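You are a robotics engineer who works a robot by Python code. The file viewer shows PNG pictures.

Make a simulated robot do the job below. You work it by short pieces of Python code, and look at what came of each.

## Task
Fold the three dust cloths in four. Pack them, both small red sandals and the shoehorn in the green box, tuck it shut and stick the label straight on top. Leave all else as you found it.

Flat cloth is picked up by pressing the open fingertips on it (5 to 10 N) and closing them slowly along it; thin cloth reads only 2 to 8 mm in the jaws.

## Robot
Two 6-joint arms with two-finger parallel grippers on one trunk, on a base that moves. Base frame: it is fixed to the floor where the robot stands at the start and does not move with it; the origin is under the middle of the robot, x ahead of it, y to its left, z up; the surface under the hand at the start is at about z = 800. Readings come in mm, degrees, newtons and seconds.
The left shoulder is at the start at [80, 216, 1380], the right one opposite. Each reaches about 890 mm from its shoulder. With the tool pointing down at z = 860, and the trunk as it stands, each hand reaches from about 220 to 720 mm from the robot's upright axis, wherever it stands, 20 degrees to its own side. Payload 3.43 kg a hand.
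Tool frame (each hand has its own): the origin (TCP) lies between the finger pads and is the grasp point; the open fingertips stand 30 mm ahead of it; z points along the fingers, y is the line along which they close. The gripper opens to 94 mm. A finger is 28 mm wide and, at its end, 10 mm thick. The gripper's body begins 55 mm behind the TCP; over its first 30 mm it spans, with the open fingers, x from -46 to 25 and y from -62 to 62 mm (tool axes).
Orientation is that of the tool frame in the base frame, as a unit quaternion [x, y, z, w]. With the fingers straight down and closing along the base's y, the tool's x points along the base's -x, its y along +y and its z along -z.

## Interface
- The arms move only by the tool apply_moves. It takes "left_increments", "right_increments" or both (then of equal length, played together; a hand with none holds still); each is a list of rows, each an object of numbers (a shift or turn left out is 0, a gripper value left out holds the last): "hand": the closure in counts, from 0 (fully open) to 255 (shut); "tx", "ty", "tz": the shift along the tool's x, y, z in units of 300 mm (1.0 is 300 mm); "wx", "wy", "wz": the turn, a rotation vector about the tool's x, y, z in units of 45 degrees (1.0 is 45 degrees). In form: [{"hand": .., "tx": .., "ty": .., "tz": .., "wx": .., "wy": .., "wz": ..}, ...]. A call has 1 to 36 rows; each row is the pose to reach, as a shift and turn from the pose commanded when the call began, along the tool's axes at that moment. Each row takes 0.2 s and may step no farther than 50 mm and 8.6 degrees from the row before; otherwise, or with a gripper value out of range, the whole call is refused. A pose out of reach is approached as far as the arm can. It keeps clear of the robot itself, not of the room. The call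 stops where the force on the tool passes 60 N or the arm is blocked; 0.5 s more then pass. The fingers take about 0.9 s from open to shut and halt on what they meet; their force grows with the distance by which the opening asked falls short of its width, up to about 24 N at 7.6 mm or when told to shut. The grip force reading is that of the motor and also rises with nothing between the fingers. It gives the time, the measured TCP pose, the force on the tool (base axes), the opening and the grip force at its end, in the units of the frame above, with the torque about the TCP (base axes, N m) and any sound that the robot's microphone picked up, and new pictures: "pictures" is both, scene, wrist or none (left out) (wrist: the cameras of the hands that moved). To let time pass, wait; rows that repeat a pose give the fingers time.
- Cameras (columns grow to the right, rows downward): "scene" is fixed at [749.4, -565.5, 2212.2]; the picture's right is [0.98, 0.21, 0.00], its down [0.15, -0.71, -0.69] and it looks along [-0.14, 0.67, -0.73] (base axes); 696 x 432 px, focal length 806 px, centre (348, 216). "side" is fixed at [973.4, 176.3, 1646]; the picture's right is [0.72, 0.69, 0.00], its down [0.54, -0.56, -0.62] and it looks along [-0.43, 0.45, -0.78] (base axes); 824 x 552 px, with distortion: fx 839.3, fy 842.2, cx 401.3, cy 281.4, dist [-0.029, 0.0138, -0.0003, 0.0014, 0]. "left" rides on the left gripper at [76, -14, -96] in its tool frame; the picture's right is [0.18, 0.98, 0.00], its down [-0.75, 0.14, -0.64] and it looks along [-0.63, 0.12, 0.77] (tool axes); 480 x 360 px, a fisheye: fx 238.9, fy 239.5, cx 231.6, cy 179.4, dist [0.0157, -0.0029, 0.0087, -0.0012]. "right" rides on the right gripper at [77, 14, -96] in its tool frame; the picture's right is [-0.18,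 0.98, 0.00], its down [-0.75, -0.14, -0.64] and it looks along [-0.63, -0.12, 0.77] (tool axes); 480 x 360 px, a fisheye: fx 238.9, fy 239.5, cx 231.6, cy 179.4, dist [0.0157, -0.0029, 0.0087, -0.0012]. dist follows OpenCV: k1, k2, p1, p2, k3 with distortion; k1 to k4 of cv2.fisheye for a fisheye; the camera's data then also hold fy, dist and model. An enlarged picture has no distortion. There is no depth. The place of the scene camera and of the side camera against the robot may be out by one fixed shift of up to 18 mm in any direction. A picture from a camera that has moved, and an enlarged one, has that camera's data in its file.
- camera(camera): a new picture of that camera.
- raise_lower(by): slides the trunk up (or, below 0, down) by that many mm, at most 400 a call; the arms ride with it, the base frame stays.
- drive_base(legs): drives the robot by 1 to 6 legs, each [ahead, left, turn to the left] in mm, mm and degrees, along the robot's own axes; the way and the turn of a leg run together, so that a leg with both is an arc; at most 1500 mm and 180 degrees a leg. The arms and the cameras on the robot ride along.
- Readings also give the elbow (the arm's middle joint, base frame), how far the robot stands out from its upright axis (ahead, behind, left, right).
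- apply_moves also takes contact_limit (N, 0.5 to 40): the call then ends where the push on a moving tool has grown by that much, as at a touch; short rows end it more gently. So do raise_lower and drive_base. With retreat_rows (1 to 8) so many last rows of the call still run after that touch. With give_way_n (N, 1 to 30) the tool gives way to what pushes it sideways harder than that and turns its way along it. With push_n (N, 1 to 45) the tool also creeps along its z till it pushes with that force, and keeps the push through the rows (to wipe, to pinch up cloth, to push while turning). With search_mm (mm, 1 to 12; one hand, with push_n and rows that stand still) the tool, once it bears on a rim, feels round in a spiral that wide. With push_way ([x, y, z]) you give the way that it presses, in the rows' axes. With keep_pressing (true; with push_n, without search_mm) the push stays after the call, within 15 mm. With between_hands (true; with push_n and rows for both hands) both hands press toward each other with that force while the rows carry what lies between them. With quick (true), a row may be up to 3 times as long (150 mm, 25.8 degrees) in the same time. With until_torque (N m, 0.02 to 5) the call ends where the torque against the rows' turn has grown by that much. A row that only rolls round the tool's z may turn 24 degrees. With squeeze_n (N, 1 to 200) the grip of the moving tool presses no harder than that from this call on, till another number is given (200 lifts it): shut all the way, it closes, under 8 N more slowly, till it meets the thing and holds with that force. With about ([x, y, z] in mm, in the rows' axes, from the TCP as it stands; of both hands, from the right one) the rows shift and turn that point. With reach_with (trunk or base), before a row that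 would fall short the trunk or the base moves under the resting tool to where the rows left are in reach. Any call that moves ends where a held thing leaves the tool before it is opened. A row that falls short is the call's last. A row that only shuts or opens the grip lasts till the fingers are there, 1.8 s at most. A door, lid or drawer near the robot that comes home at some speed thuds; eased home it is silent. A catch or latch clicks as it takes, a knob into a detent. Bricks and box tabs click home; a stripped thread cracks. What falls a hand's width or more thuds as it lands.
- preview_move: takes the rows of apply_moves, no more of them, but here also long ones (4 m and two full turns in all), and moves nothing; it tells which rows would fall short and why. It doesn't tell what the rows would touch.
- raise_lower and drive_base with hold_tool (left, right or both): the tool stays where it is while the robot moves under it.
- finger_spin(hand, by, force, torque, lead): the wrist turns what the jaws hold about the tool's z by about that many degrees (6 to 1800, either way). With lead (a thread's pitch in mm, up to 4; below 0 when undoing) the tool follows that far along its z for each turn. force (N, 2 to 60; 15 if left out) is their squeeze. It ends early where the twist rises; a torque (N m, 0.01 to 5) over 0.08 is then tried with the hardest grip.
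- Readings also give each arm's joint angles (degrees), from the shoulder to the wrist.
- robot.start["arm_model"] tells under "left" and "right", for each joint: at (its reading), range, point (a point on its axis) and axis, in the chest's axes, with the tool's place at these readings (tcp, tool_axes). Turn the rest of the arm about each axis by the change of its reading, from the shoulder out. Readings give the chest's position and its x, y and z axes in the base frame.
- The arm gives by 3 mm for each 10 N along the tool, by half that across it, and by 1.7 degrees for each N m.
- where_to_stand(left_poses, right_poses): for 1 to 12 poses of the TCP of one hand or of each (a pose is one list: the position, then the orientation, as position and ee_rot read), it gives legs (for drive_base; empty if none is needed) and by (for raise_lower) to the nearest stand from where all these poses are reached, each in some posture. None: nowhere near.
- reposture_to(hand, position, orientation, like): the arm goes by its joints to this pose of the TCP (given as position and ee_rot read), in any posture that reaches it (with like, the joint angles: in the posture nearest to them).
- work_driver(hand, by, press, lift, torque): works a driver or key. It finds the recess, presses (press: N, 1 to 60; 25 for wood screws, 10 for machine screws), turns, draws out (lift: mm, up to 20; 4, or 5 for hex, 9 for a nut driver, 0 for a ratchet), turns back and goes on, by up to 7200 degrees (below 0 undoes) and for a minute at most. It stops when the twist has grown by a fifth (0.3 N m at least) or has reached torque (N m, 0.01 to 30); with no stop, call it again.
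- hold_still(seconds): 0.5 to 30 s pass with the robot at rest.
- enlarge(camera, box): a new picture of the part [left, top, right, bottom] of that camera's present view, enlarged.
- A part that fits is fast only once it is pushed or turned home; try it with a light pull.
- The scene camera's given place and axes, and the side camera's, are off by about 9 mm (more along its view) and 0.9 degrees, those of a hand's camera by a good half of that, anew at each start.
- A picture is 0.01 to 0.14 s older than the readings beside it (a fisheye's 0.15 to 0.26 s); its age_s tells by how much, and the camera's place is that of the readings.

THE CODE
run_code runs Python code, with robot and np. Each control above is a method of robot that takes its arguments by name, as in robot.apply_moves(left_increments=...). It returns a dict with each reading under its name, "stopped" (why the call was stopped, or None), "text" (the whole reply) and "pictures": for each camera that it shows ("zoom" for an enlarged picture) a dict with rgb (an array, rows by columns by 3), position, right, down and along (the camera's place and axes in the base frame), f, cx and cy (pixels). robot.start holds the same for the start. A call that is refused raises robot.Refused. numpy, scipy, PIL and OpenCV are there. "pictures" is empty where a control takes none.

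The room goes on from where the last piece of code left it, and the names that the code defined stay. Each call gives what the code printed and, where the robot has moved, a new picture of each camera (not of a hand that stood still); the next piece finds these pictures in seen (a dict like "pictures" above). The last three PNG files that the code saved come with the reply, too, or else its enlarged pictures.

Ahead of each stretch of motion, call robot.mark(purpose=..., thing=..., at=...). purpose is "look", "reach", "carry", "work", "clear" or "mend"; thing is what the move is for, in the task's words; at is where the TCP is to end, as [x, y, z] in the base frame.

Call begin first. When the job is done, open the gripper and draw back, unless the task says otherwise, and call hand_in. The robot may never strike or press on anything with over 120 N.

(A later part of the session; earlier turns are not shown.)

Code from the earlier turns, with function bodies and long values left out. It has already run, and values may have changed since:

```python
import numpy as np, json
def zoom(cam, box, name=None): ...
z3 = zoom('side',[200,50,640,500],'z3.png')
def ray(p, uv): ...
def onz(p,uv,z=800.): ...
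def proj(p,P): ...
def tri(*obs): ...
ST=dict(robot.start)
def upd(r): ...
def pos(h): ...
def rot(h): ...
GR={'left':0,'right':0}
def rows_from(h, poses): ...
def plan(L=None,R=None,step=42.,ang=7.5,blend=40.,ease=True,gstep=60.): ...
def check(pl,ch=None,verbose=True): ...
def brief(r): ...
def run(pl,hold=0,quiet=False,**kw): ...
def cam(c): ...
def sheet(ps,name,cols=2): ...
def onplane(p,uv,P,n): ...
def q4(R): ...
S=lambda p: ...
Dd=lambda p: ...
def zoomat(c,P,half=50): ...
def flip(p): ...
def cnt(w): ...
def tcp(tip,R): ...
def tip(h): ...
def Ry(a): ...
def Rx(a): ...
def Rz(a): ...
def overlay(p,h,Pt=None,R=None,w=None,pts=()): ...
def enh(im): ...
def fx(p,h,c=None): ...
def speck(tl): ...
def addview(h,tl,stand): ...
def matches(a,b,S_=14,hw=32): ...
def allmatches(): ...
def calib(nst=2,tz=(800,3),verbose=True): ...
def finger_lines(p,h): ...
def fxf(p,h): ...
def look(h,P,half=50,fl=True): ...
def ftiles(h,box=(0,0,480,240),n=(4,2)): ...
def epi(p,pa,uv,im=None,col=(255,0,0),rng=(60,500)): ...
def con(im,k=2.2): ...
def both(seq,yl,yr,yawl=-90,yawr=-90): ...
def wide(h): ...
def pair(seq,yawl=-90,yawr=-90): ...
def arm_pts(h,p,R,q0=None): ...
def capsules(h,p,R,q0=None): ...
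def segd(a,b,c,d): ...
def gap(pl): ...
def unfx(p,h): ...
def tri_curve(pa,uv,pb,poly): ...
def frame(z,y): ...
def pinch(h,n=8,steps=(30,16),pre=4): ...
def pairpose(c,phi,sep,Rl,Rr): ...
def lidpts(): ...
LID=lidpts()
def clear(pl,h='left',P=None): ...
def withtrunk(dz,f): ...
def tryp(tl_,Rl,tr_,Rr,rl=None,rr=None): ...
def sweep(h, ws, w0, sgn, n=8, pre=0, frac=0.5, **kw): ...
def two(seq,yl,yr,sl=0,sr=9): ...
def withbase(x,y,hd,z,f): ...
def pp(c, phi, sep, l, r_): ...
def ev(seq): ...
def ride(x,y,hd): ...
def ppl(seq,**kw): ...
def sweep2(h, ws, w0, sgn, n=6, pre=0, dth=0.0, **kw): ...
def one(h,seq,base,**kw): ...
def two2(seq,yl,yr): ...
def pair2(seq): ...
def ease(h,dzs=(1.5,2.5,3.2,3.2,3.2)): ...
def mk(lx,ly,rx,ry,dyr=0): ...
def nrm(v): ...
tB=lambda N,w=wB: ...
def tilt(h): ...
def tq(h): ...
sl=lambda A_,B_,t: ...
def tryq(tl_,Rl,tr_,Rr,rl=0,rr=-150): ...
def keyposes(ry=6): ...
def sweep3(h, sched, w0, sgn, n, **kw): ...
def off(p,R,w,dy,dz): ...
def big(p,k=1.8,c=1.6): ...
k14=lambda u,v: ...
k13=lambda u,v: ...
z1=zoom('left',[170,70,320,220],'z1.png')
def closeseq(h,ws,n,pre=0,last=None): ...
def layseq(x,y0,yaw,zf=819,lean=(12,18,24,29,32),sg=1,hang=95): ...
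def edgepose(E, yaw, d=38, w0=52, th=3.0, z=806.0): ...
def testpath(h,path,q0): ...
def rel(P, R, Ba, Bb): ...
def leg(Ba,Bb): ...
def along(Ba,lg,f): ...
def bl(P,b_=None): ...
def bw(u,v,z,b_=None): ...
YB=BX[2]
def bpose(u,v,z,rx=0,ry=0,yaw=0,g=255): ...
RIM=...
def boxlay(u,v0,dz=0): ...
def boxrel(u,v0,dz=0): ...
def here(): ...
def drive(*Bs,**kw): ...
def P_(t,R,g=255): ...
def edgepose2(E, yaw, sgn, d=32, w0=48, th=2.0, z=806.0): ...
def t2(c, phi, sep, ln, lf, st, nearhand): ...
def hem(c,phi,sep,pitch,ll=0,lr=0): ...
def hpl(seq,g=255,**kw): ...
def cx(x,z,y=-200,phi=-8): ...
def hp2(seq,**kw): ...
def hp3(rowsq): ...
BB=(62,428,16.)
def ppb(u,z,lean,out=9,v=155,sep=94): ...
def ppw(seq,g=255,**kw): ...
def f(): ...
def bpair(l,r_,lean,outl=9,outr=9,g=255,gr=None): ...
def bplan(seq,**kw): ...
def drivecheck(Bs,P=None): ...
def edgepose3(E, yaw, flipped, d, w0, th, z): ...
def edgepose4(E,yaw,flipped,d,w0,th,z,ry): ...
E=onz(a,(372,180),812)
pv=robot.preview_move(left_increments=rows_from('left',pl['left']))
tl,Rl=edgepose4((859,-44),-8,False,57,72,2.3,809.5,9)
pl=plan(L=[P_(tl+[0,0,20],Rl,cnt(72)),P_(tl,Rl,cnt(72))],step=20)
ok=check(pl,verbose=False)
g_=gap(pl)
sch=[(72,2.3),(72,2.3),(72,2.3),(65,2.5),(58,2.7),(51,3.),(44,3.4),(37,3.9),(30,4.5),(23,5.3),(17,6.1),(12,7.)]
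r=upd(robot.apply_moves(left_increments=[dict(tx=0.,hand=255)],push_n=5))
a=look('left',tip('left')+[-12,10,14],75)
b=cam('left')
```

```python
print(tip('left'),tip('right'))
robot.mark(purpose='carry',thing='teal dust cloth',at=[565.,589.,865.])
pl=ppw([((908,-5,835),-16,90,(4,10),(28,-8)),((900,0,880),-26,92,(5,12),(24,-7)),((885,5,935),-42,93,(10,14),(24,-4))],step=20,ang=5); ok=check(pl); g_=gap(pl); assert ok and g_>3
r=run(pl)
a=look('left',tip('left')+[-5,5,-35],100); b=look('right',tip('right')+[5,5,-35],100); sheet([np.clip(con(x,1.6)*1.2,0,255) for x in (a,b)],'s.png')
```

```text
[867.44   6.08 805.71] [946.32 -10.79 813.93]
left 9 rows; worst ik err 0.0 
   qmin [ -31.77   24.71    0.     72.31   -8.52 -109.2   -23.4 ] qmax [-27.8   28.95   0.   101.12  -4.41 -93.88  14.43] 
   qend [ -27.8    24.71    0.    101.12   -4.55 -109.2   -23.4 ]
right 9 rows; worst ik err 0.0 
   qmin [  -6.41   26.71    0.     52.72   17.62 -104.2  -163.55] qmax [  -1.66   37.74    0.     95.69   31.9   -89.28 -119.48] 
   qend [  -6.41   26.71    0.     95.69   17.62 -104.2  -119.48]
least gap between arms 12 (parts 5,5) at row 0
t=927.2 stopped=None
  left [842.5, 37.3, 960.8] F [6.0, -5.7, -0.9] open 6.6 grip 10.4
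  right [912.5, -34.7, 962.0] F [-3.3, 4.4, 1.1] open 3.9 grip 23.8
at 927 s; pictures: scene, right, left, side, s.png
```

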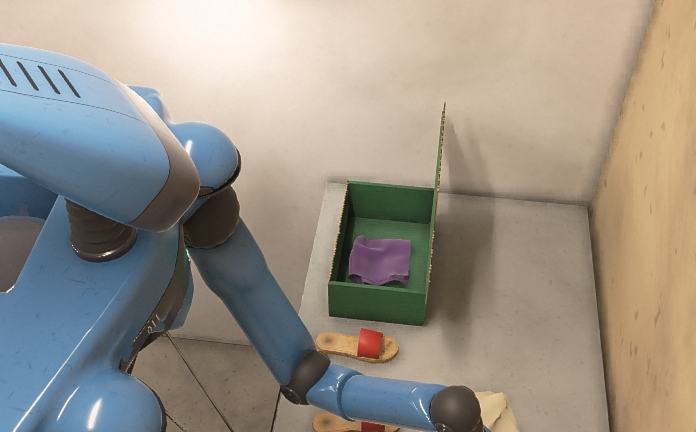

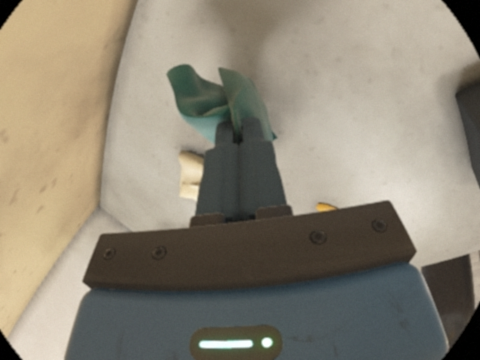

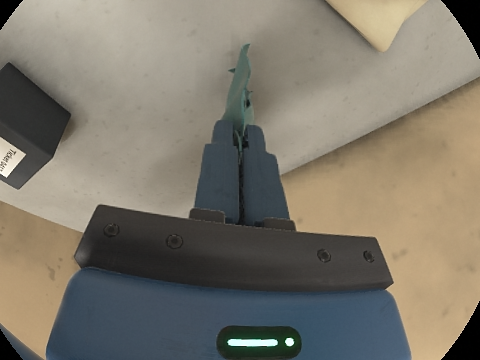

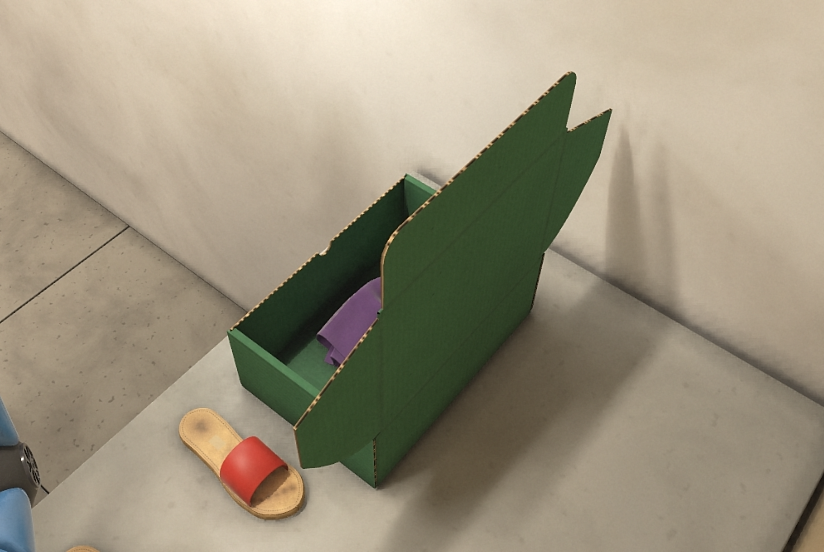

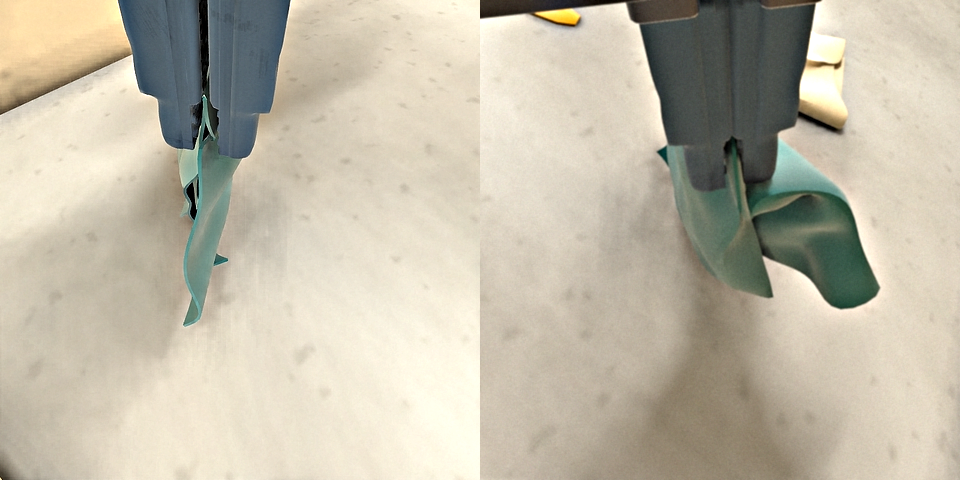

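```python
import time, inspect
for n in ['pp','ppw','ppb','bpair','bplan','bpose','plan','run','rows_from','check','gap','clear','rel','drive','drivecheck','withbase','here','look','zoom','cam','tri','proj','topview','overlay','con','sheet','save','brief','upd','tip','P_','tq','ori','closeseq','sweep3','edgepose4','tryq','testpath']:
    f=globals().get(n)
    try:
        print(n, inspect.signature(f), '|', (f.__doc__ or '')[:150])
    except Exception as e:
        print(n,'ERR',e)
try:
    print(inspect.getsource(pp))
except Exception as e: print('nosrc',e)
print([k for k in ST.keys()])
for h in ['left','right']:
    print(h, np.round(tip(h),1), np.round(pos(h),1))
print(GR)
```

```text
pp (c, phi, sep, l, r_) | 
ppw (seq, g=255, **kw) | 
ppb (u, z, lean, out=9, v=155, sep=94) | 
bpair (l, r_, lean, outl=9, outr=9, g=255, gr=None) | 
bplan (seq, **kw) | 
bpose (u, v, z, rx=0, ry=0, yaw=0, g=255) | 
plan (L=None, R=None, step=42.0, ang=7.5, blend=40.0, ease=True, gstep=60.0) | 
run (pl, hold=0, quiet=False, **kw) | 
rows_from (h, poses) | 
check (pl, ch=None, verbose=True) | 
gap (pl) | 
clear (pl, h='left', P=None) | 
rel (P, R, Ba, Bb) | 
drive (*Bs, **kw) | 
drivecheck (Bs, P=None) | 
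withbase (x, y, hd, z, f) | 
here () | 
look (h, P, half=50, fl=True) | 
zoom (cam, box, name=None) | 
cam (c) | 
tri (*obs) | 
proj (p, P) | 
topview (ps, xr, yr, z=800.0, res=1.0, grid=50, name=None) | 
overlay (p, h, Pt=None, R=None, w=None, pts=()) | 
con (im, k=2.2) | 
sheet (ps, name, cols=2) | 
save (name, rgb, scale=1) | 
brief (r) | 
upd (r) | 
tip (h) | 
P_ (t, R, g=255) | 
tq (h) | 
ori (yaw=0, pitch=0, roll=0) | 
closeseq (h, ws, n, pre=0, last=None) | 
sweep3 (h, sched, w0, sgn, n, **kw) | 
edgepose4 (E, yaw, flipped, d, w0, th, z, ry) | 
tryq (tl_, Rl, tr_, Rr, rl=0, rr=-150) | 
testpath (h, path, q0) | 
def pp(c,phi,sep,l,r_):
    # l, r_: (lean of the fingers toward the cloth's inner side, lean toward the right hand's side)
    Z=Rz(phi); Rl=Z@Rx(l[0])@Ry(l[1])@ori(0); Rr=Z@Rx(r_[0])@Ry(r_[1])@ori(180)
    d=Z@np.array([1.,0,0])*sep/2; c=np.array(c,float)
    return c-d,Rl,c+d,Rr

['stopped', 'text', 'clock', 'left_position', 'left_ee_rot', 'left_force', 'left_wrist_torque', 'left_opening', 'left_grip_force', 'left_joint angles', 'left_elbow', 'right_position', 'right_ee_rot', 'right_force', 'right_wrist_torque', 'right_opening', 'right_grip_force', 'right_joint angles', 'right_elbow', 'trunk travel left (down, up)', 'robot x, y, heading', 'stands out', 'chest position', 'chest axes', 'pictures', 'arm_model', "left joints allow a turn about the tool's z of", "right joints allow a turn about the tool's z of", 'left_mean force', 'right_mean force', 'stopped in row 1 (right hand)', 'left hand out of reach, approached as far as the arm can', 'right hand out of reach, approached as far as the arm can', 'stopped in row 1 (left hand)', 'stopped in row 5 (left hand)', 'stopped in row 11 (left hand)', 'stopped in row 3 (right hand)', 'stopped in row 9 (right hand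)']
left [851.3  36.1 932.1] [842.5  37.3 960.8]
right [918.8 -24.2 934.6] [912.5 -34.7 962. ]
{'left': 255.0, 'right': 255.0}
at 927 s; pictures: none, as the robot has not moved
```

```python
ps={c:cam(c) for c in ['scene','side','left','right']}
print(type(ps['scene']), ps['scene'].keys())
sheet([ps['left'],ps['right']],'a.png')
z1=look('scene',np.array([885,5,890.]),90)
z2=look('side',np.array([885,5,890.]),90) if True else None
print(ST['left_force'],ST['right_force'],ST['left_opening'],ST['right_opening'], here(), ST['chest position'])
import dis
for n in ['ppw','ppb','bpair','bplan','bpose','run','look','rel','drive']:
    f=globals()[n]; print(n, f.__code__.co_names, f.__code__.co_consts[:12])
```

```text
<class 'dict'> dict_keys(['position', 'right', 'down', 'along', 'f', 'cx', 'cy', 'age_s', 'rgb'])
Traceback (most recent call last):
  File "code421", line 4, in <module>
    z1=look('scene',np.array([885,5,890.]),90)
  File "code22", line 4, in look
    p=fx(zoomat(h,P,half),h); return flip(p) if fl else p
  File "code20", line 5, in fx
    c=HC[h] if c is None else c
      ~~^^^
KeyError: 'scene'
at 927 s; pictures: a.png
```

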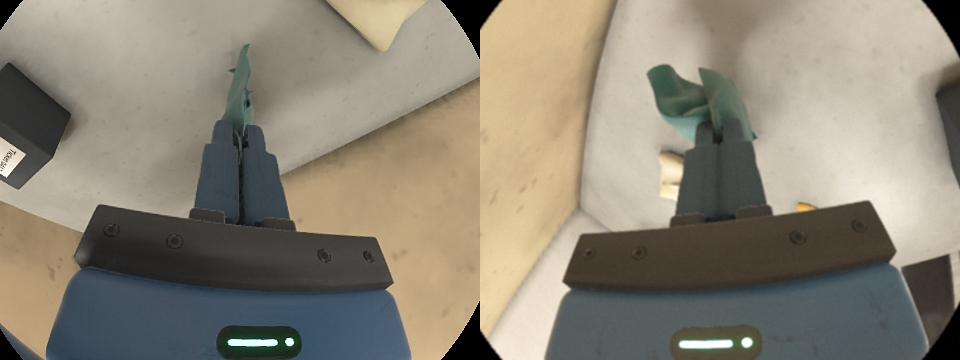

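```python
sc=cam('scene'); sd=cam('side')
print(proj(sc,np.array([885,5,890.])), proj(sd,np.array([885,5,890.])))
c=proj(sc,np.array([885,5,890.]))
z1=zoom('scene',[int(c[0]-60),int(c[1]-60),int(c[0]+60),int(c[1]+60)])
z3=zoom('left',[180,20,300,140]); z4=zoom('right',[150,40,290,180])
sheet([z1,z3,z4],'a.png',cols=3)
sheet([sc,sd],'b.png')
print(ST['left_force'],ST['right_force'],ST['left_opening'],ST['right_opening'], here(), ST['chest position'])
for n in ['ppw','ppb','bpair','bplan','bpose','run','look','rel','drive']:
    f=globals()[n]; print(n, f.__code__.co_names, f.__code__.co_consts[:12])
```

```text
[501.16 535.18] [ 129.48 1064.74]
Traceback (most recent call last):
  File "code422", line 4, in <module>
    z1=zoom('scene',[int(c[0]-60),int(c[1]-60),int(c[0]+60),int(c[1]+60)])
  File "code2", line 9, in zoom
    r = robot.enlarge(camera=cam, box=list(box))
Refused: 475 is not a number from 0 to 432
at 927 s; pictures: none, as the robot has not moved
```

```python
z3=zoom('left',[180,20,300,140]); z4=zoom('right',[150,40,290,180])
sheet([z3,z4],'a.png',cols=2)
sheet([sc,sd],'b.png')
print(ST['left_force'],ST['right_force'],ST['left_opening'],ST['right_opening'], here(), ST['chest position'])
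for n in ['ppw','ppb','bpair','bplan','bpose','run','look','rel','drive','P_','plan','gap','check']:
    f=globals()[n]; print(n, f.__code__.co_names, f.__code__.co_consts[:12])
```

```text
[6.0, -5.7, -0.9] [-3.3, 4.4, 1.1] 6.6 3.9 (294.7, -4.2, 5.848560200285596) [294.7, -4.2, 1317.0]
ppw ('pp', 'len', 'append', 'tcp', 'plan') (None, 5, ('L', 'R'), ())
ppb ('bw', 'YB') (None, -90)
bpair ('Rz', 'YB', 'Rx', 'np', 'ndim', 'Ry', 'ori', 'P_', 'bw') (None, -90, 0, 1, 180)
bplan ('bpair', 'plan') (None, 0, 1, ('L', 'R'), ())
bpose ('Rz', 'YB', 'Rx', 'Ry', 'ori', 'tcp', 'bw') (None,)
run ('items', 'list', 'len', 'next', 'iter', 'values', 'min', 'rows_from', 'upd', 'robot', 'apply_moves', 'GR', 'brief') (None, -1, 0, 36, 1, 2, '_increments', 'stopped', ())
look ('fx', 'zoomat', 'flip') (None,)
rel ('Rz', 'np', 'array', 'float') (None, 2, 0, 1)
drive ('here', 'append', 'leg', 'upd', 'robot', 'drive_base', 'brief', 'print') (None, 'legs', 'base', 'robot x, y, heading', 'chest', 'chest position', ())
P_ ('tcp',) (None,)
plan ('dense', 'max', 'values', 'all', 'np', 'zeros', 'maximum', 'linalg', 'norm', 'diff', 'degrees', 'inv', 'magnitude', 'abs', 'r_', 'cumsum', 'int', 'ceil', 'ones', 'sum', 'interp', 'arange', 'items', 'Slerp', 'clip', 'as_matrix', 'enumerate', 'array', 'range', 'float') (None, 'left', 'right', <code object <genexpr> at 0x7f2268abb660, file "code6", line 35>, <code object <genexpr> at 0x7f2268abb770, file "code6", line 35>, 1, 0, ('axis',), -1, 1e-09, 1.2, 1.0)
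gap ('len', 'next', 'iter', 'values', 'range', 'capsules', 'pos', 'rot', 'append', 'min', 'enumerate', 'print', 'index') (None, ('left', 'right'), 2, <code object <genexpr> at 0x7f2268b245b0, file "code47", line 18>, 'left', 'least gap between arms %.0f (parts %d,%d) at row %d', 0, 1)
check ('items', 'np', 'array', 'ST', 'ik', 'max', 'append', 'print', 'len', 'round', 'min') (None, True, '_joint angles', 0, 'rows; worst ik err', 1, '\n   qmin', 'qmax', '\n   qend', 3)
at 927 s; pictures: a.png, b.png
```

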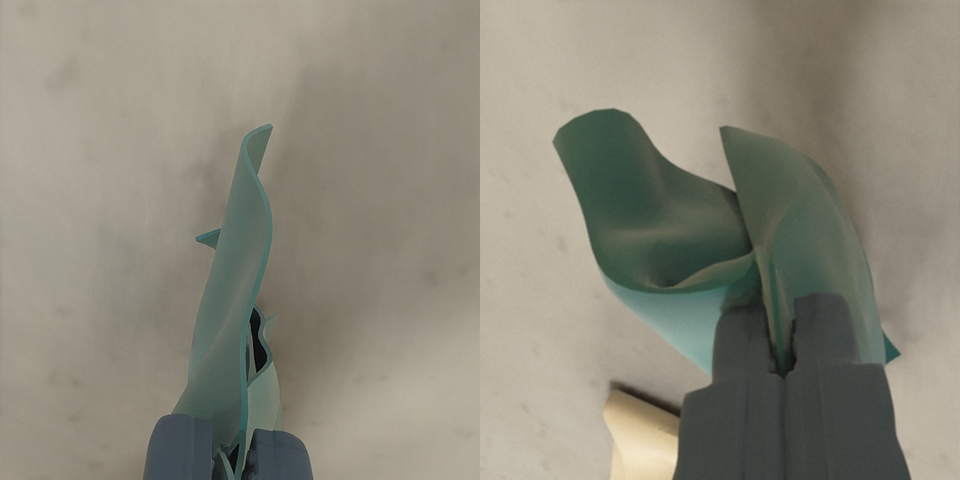

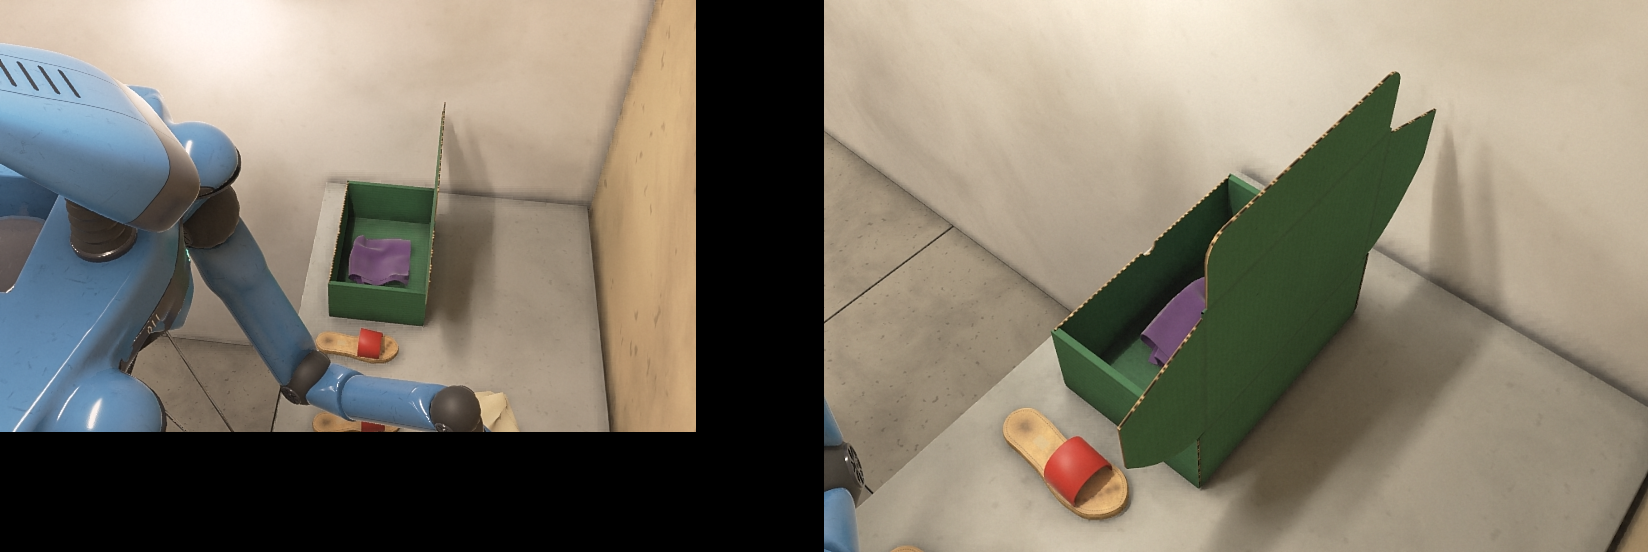

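```python
Pc,Rc=rel(bw(100,155,1040),np.eye(3),BB,here())
print(Pc, np.degrees(np.arctan2(Rc[1,0],Rc[0,0])), YB)
phi=-90+YB+np.degrees(np.arctan2(Rc[1,0],Rc[0,0]))
print(phi)
for sep,out in [(84,11),(84,12),(83,13),(82,14)]:
    pl=ppw([((880,12,942),-47,sep,(14,14+out-9),(25,-4-(out-9))),((Pc[0],Pc[1],959),phi,sep,(32,out),(32,-out))])
    print(sep,out); check(pl); gap(pl)
```

```text
[ 840.76   62.84 1040.  ] -10.151439799714403 4.1683032358265155
-95.98313656388788
84 11
left 9 rows; worst ik err 0.0 
   qmin [ -27.7    13.02    0.    103.13   -5.07 -107.97  -86.29] qmax [-14.38  23.49   0.   118.41   9.77 -98.89 -26.45] 
   qend [-14.38  13.02   0.   118.41   9.77 -98.89 -86.29]
right 9 rows; worst ik err 0.0 
   qmin [ -26.63   11.95    0.     97.57  -10.19 -104.65 -116.46] qmax [ -6.9   25.92   0.   119.96  18.01 -99.17 -59.31] 
   qend [-26.63  11.95   0.   119.96 -10.19 -99.48 -59.31]
least gap between arms 10 (parts 5,5) at row 4
84 12
left 9 rows; worst ik err 0.0 
   qmin [ -27.59   13.      0.    103.35   -4.77 -107.66  -86.61] qmax [-13.77  23.28   0.   118.3   11.1  -98.78 -26.31] 
   qend [-13.77  13.     0.   118.3   11.1  -98.78 -86.61]
right 9 rows; worst ik err 0.0 
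   qmin [ -26.1    11.6     0.     97.2    -9.02 -104.77 -116.71] qmax [ -6.69  26.11   0.   120.32  18.51 -98.73 -59.57] 
   qend [-26.1   11.6    0.   120.32  -9.02 -98.9  -59.57]
least gap between arms 14 (parts 5,5) at row 4
83 13
left 9 rows; worst ik err 0.0 
   qmin [ -27.51   12.98    0.    103.48   -4.51 -107.37  -86.88] qmax [-13.24  23.12   0.   118.17  12.4  -98.65 -26.14] 
   qend [-13.24  12.98   0.   118.17  12.4  -98.65 -86.88]
right 9 rows; worst ik err 0.0 
   qmin [ -25.62   11.29    0.     96.87   -7.89 -104.96 -116.93] qmax [ -6.52  26.26   0.   120.59  19.19 -98.21 -59.79] 
   qend [-25.62  11.29   0.   120.59  -7.89 -98.31 -59.79]
least gap between arms 16 (parts 5,5) at row 4
82 14
left 9 rows; worst ik err 0.0 
   qmin [ -27.45   12.96    0.    103.58   -4.28 -107.12  -87.16] qmax [-12.71  23.     0.   118.01  13.69 -98.52 -25.97] 
   qend [-12.71  12.96   0.   118.01  13.69 -98.52 -87.16]
right 9 rows; worst ik err 0.0 
   qmin [ -25.14   10.98    0.     96.57   -6.74 -105.32 -117.14] qmax [ -6.38  26.41   0.   120.85  20.43 -97.68 -60.02] 
   qend [-25.14  10.98   0.   120.85  -6.74 -97.71 -60.02]
least gap between arms 19 (parts 5,5) at row 4
at 927 s; pictures: none, as the robot has not moved
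```

```python
robot.mark(purpose='carry',thing='teal dust cloth',at=[float(x) for x in bw(100,155,1040)])
sep,out=84,11
pl=ppw([((880,12,942),-47,sep,(14,16),(25,-6)),((Pc[0],Pc[1],959),phi,sep,(32,out),(32,-out))])
r=run(pl,hold=1)
print(ST['left_force'],ST['right_force'],ST['left_opening'],ST['right_opening'],ST['chest position'])
z3=zoom('left',[130,0,350,220]); z4=zoom('right',[130,0,350,220])
sheet([z3,z4],'a.png',cols=2)
```

```text
t=929.6 stopped=None
  left [828.8, 112.8, 984.2] F [0.4, 0.4, -0.1] open 6.6 grip 10.4
  right [822.1, 16.0, 983.2] F [0.7, 1.0, 0.4] open 3.9 grip 24.4
[0.4, 0.4, -0.1] [0.7, 1.0, 0.4] 6.6 3.9 [294.7, -4.2, 1317.0]
at 930 s; pictures: scene, right, left, side, a.png
```

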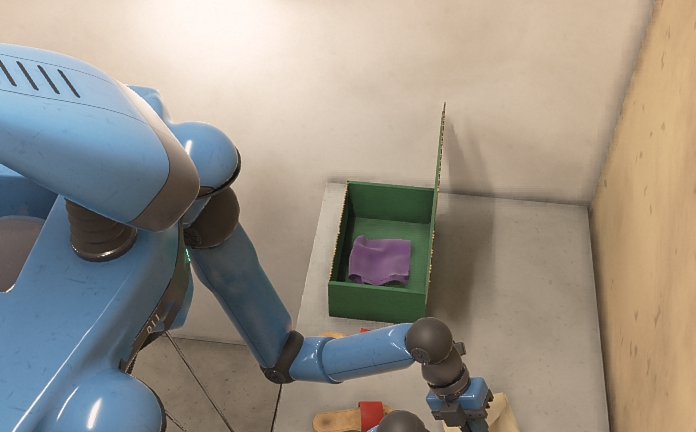

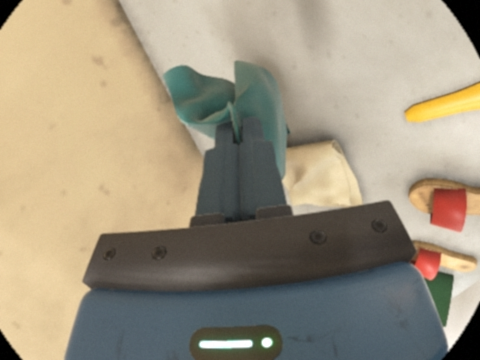

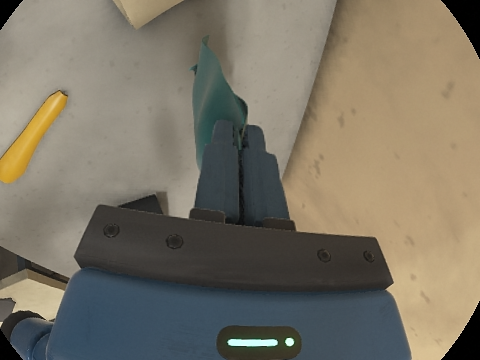

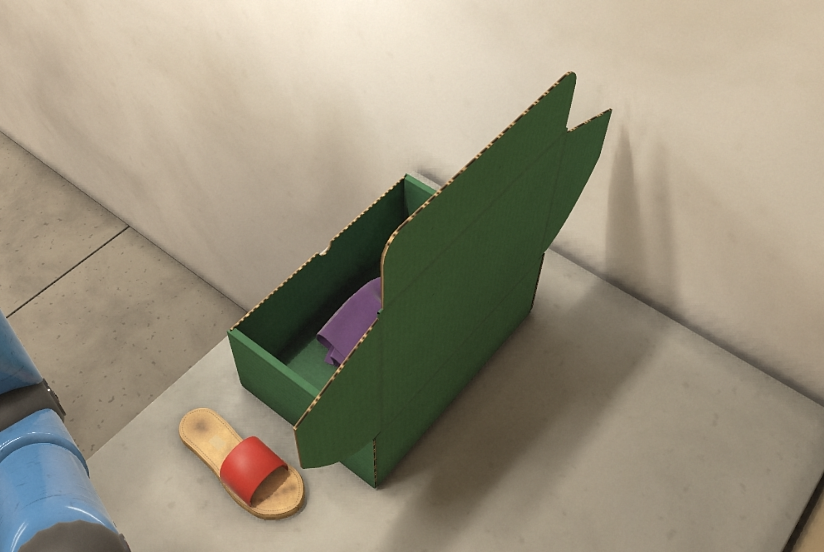

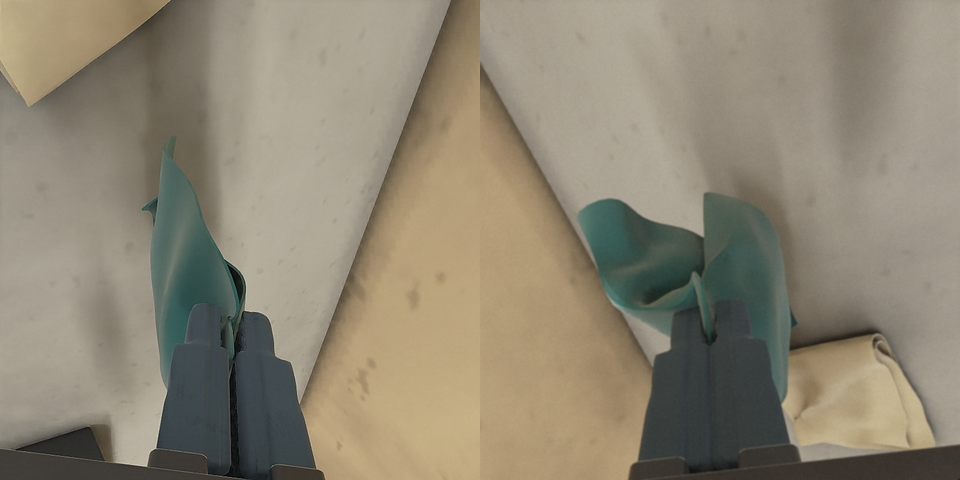

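```python
r=upd(robot.raise_lower(by=83)); brief(r) if r is not None else None
print(ST['chest position'], tip('left'), tip('right'))
print(drivecheck([(70,120,4.),BB]))
```

```text
t=931.4 stopped=None
  left [828.6, 113.3, 1067.0] F [-0.9, -1.0, 0.4] open 6.6 grip 10.8
  right [821.3, 16.1, 1065.7] F [-0.8, 0.9, 1.2] open 3.9 grip 24.6
[294.3, -4.1, 1399.6] [ 843.44  106.04 1041.96] [ 837.52   20.02 1040.77]
(np.float64(71.97909197543034), 'left', 4, (np.float64(74.0), np.float64(274.0), np.float64(10.0)))
71.97909197543034
at 931 s; pictures: scene, right, left, side
```

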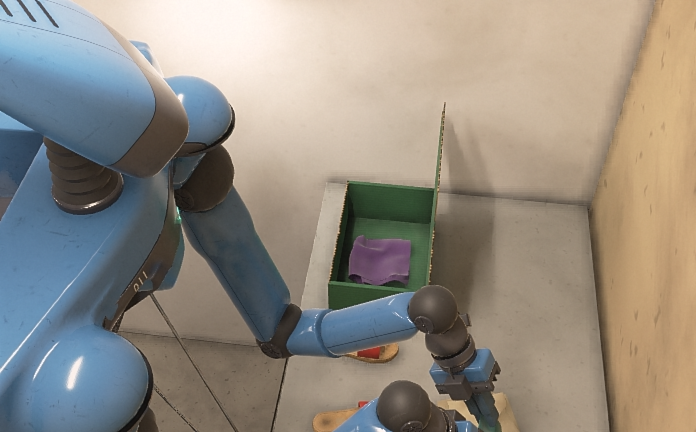

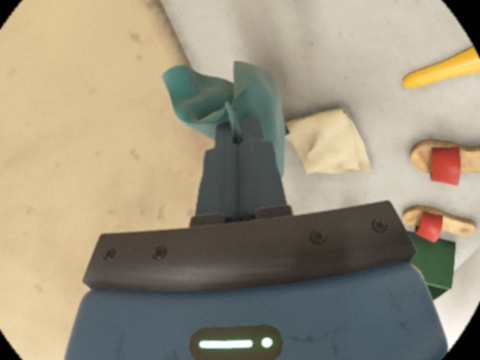

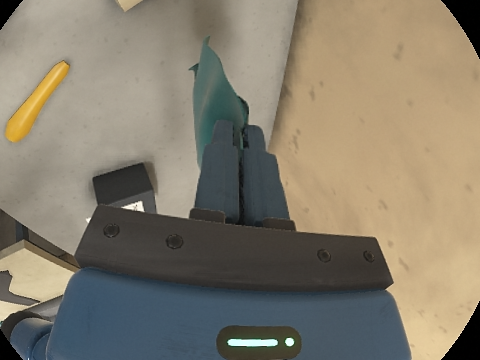

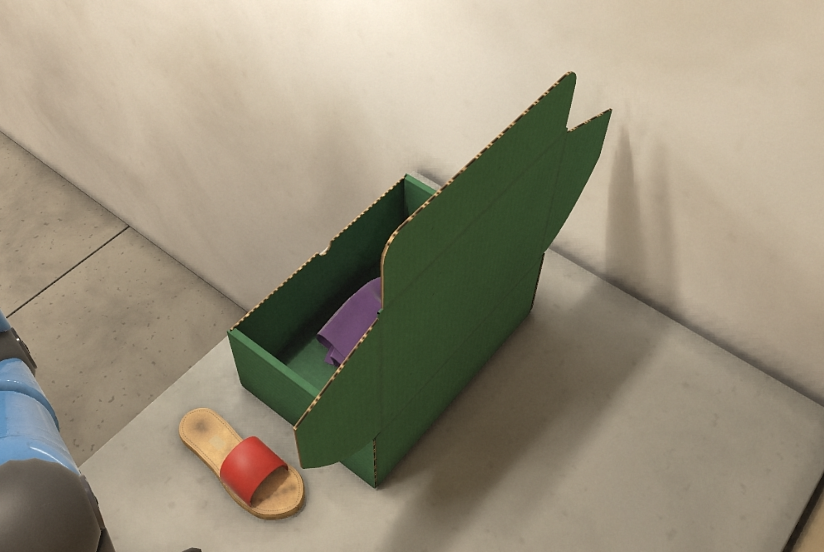

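```python
drive((70,120,4.),BB)
print(here(), bl(tip('left')), bl(tip('right')), ST['left_opening'],ST['right_opening'])
sc=cam('scene'); sd=cam('side')
c=proj(sc,bw(100,155,985)); print(c)
z1=zoom('scene',[int(c[0]-70),int(c[1]-70),int(c[0]+70),int(c[1]+70)])
c=proj(sd,bw(100,155,985)); print(c)
z2=zoom('side',[int(c[0]-130),int(c[1]-130),int(c[0]+130),int(c[1]+130)])
z3=zoom('left',[130,0,350,220]); z4=zoom('right',[130,0,350,220])
sheet([z1,z2,z3,z4],'a.png',cols=2)
```

```text
t=936.8 stopped=None
  left [552.9, 643.8, 1066.5] F [1.2, -0.4, 0.7] open 6.6 grip 11.3
  right [565.1, 547.1, 1066.1] F [0.9, 0.8, 0.3] open 3.9 grip 24.3
base [47.9, 421.1, 17.4] chest [51.5, 424.6, 1399.6]
(51.5, 424.6, 17.146541125102935) [  84.78  205.52 1041.45] [  89.97  119.5  1041.18] 6.6 3.9
[387.52 215.24]
[408.36 253.73]
at 937 s; pictures: scene, right, left, side, a.png
```

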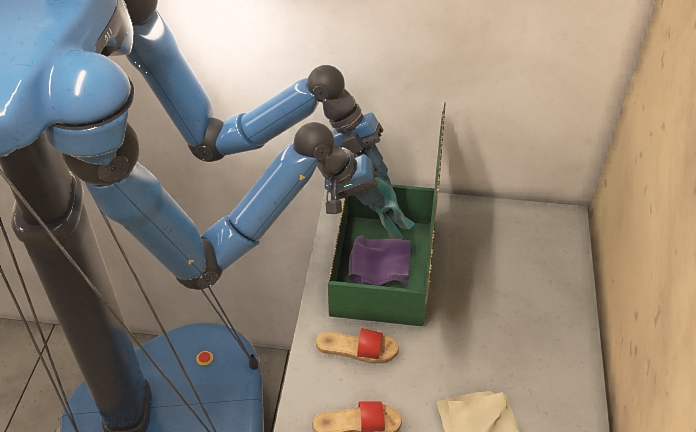

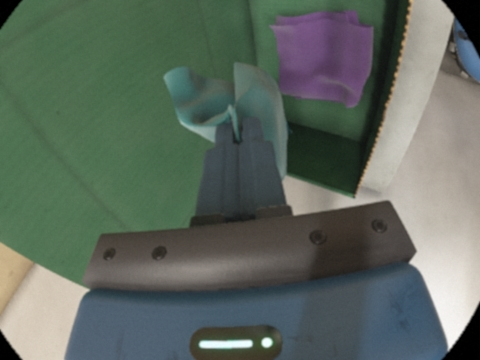

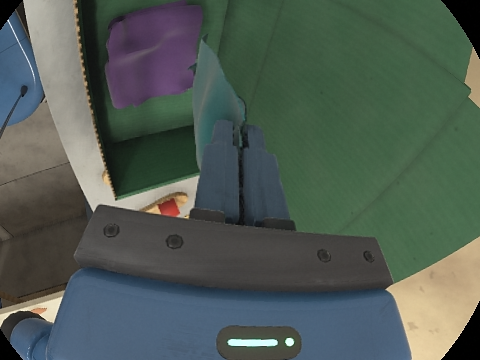

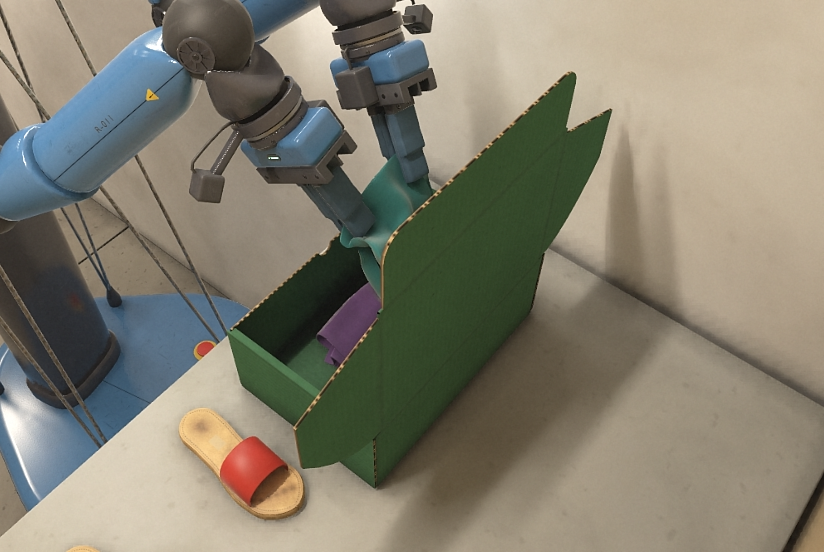

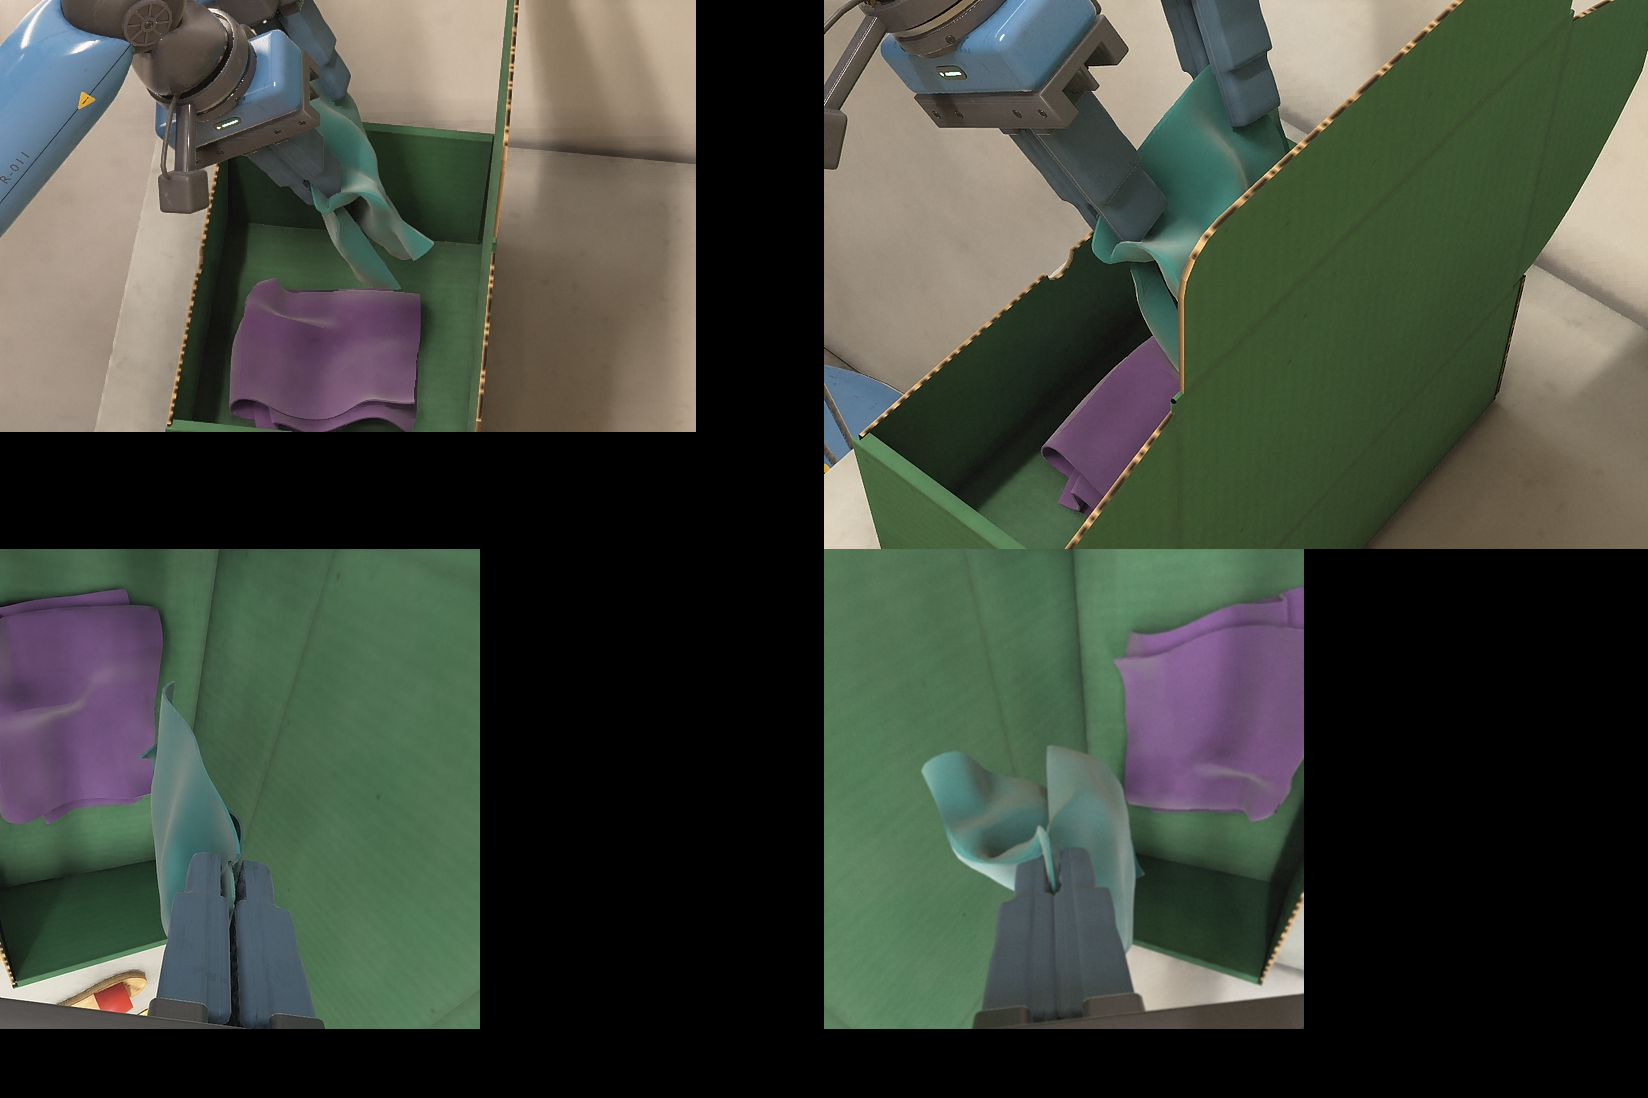

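```python
Z1=S(z1); Z2=Dd(z2); Z3=fx(z3,'left'); Z4=fx(z4,'right')
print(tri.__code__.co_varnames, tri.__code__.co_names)
for nm,a,b in [('lower crease end',(398,288),(223,198)),('upper crease end',(432,243),(100,219)),('upper b',(417,260),(125,203))]:
    t=tri((Z1,a),(Z4,b)); print(nm,t, bl(t[0]) if isinstance(t,tuple) else bl(t))
c=proj(sc,bw(110,130,1000))
y1=zoom('scene',[int(c[0]-36),int(c[1]-32),int(c[0]+44),int(c[1]+28)])
y3=zoom('left',[170,25,290,145]); y4=zoom('right',[155,45,305,195])
c=proj(sd,bw(100,155,1020))
y2=zoom('side',[int(c[0]-80),int(c[1]-70),int(c[0]+70),int(c[1]+90)])
sheet([y1,y2,y3,y4],'a.png',cols=2)
```

```text
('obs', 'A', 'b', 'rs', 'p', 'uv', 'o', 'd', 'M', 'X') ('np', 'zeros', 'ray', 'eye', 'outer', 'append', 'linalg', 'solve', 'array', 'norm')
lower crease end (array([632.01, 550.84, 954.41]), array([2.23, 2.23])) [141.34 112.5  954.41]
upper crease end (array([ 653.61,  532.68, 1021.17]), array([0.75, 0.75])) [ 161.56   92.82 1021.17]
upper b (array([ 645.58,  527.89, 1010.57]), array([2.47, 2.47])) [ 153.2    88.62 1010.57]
at 937 s; pictures: a.png
```

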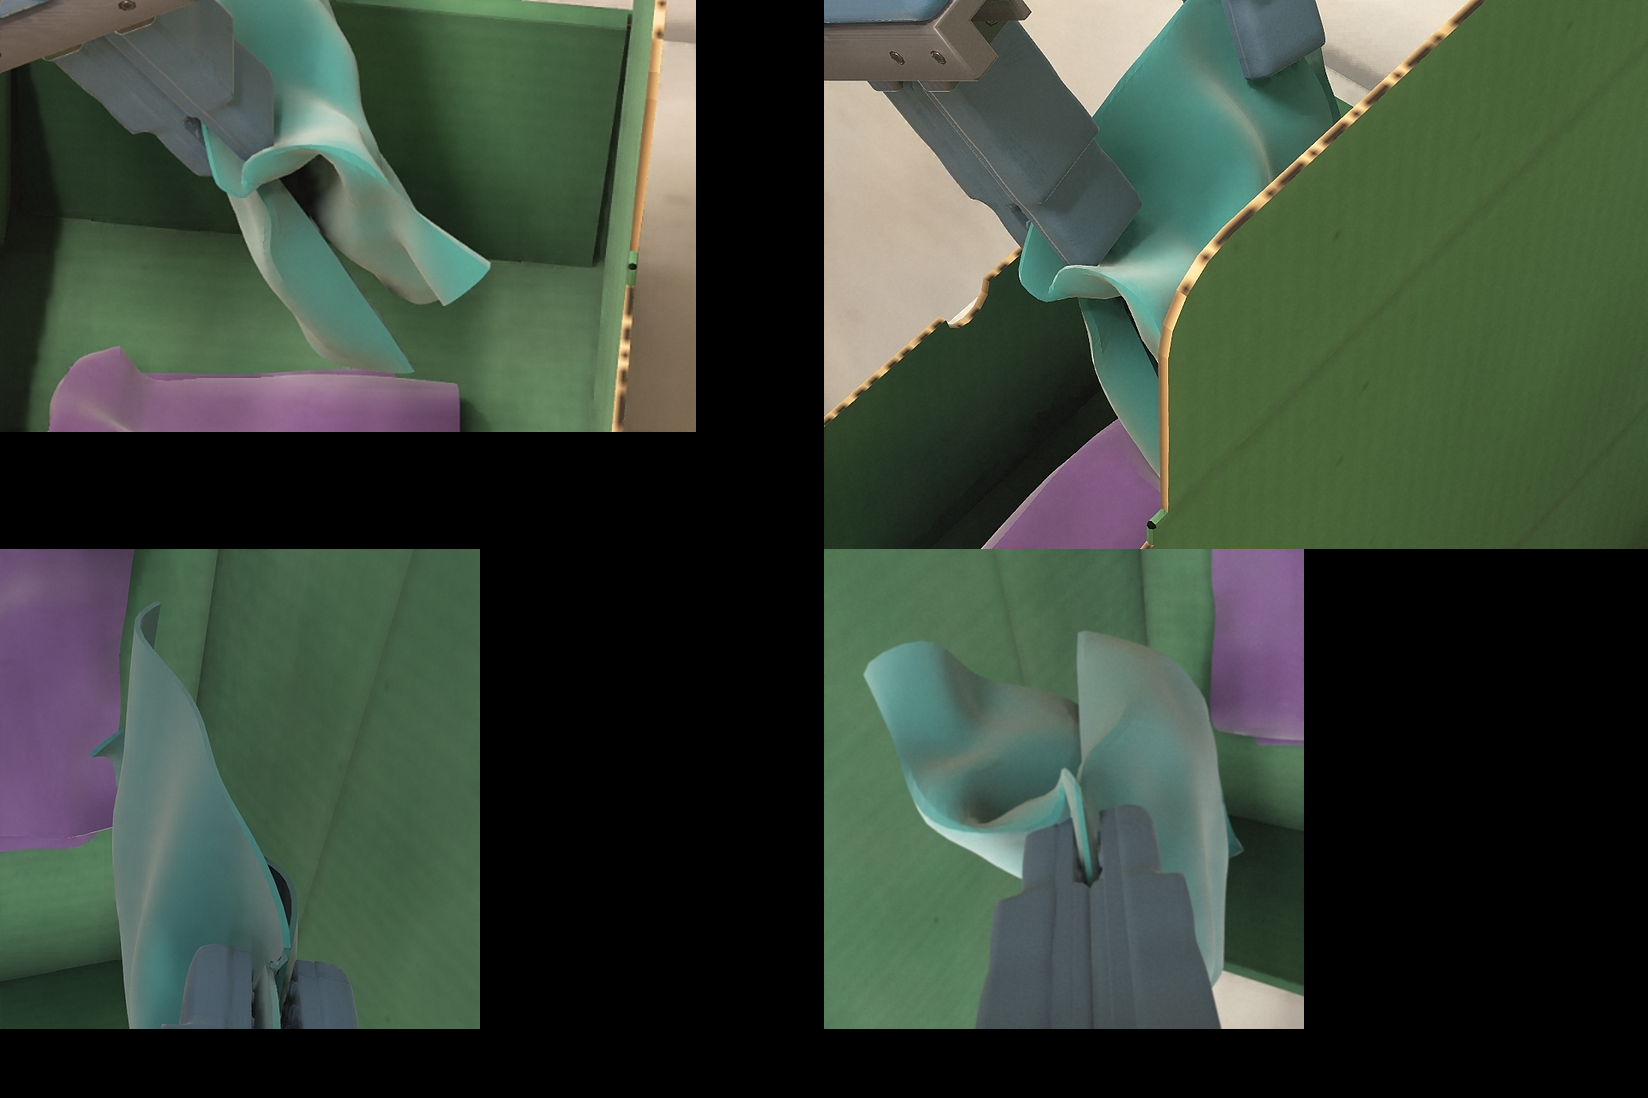

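```python
Y1=S(y1); Y2=Dd(y2); Y3=fx(y3,'left'); Y4=fx(y4,'right')
print('lower crease end in left', proj(Y3,bw(141.3,112.5,954.4)), 'upper', proj(Y3,bw(161.5,92.8,1021)))
for nm,a,b in [('A',(92,205),(418,303)),('B',(158,55),(418,303)),('C',(140,70),(418,303))]:
    t=tri((Y3,a),(Y4,b)); print(nm,bl(t[0]),t[1])
for uv in [(158,55),(140,70),(92,205)]:
    o,d=ray(Y3,uv)
    for s in [200,220,240,260,280]:
        P=o+d*s; print(uv,s,np.round(bl(P)),'dist from left tip %.0f'%np.linalg.norm(P-tip('left')),'in right',np.round(proj(Y4,P)),'scene',np.round(proj(Z1,P)))
```

```text
lower crease end in left [216.93 468.91] upper [341.31 620.06]
A [ 94.2  204.34 936.39] [0.63 0.63]
B [112.   231.53 912.27] [9.21 9.21]
C [108.91 228.5  914.01] [6.86 6.86]
(158, 55) 200 [ 98. 247. 959.] dist from left tip 94 in right [384. 409.] scene [356. 136.]
(158, 55) 220 [107. 241. 942.] dist from left tip 108 in right [381. 368.] scene [367. 159.]
(158, 55) 240 [116. 236. 925.] dist from left tip 124 in right [378. 328.] scene [377. 183.]
(158, 55) 260 [125. 230. 908.] dist from left tip 141 in right [376. 291.] scene [388. 206.]
(158, 55) 280 [133. 224. 891.] dist from left tip 159 in right [373. 255.] scene [398. 229.]
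(140, 70) 200 [ 95. 244. 958.] dist from left tip 92 in right [392. 406.] scene [351. 139.]
(140, 70) 220 [103. 238. 941.] dist from left tip 107 in right [390. 364.] scene [361. 163.]
(140, 70) 240 [112. 232. 924.] dist from left tip 123 in right [388. 323.] scene [371. 187.]
(140, 70) 260 [120. 226. 907.] dist from left tip 140 in right [386. 285.] scene [381. 210.]
(140, 70) 280 [128. 219. 890.] dist from left tip 158 in right [384. 248.] scene [390. 234.]
(92, 205) 200 [ 83. 219. 964.] dist from left tip 79 in right [416. 384.] scene [330. 157.]
(92, 205) 220 [ 90. 210. 947.] dist from left tip 94 in right [415. 335.] scene [339. 183.]
(92, 205) 240 [ 97. 201. 931.] dist from left tip 111 in right [415. 287.] scene [347. 209.]
(92, 205) 260 [104. 193. 915.] dist from left tip 129 in right [414. 241.] scene [355. 234.]
(92, 205) 280 [112. 184. 898.] dist from left tip 147 in right [413. 196.] scene [363. 260.]
at 937 s; pictures: none, as the robot has not moved
```

```python
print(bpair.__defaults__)
def seq2(items,vc=156,sep=84,out=12):
    o=[]
    for (ul,zl,ur,zr,lean) in items:
        dv=np.sqrt(sep**2-(ul-ur)**2-(zl-zr)**2)
        o.append(((ul,vc+dv/2,zl),(ur,vc-dv/2,zr),lean,out,out))
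    return o
items=[(128,995,116,990,38),(152,935,128,925,40),(150,918,126,905,40),(124,910,112,893,36),(98,888,92,873,25),(74,856,74,848,13)]
pl=bplan(seq2(items),step=16)
check(pl); gap(pl)
for h in ['left','right']:
    print(h,'RIM',clear(pl,h,RIM),'LID',clear(pl,h,LID))
```

```text
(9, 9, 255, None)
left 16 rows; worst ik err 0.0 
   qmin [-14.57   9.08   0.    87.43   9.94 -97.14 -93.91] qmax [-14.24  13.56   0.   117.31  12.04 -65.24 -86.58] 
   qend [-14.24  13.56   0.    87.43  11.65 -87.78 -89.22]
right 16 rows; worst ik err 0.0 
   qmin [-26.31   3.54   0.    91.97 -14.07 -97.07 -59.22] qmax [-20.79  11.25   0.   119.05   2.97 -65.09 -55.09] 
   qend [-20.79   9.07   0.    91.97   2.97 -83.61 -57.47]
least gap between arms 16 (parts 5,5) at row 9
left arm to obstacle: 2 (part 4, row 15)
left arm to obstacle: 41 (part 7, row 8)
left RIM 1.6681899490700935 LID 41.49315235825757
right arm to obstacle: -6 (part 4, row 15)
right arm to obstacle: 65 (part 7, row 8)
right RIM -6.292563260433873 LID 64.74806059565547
at 937 s; pictures: none, as the robot has not moved
```

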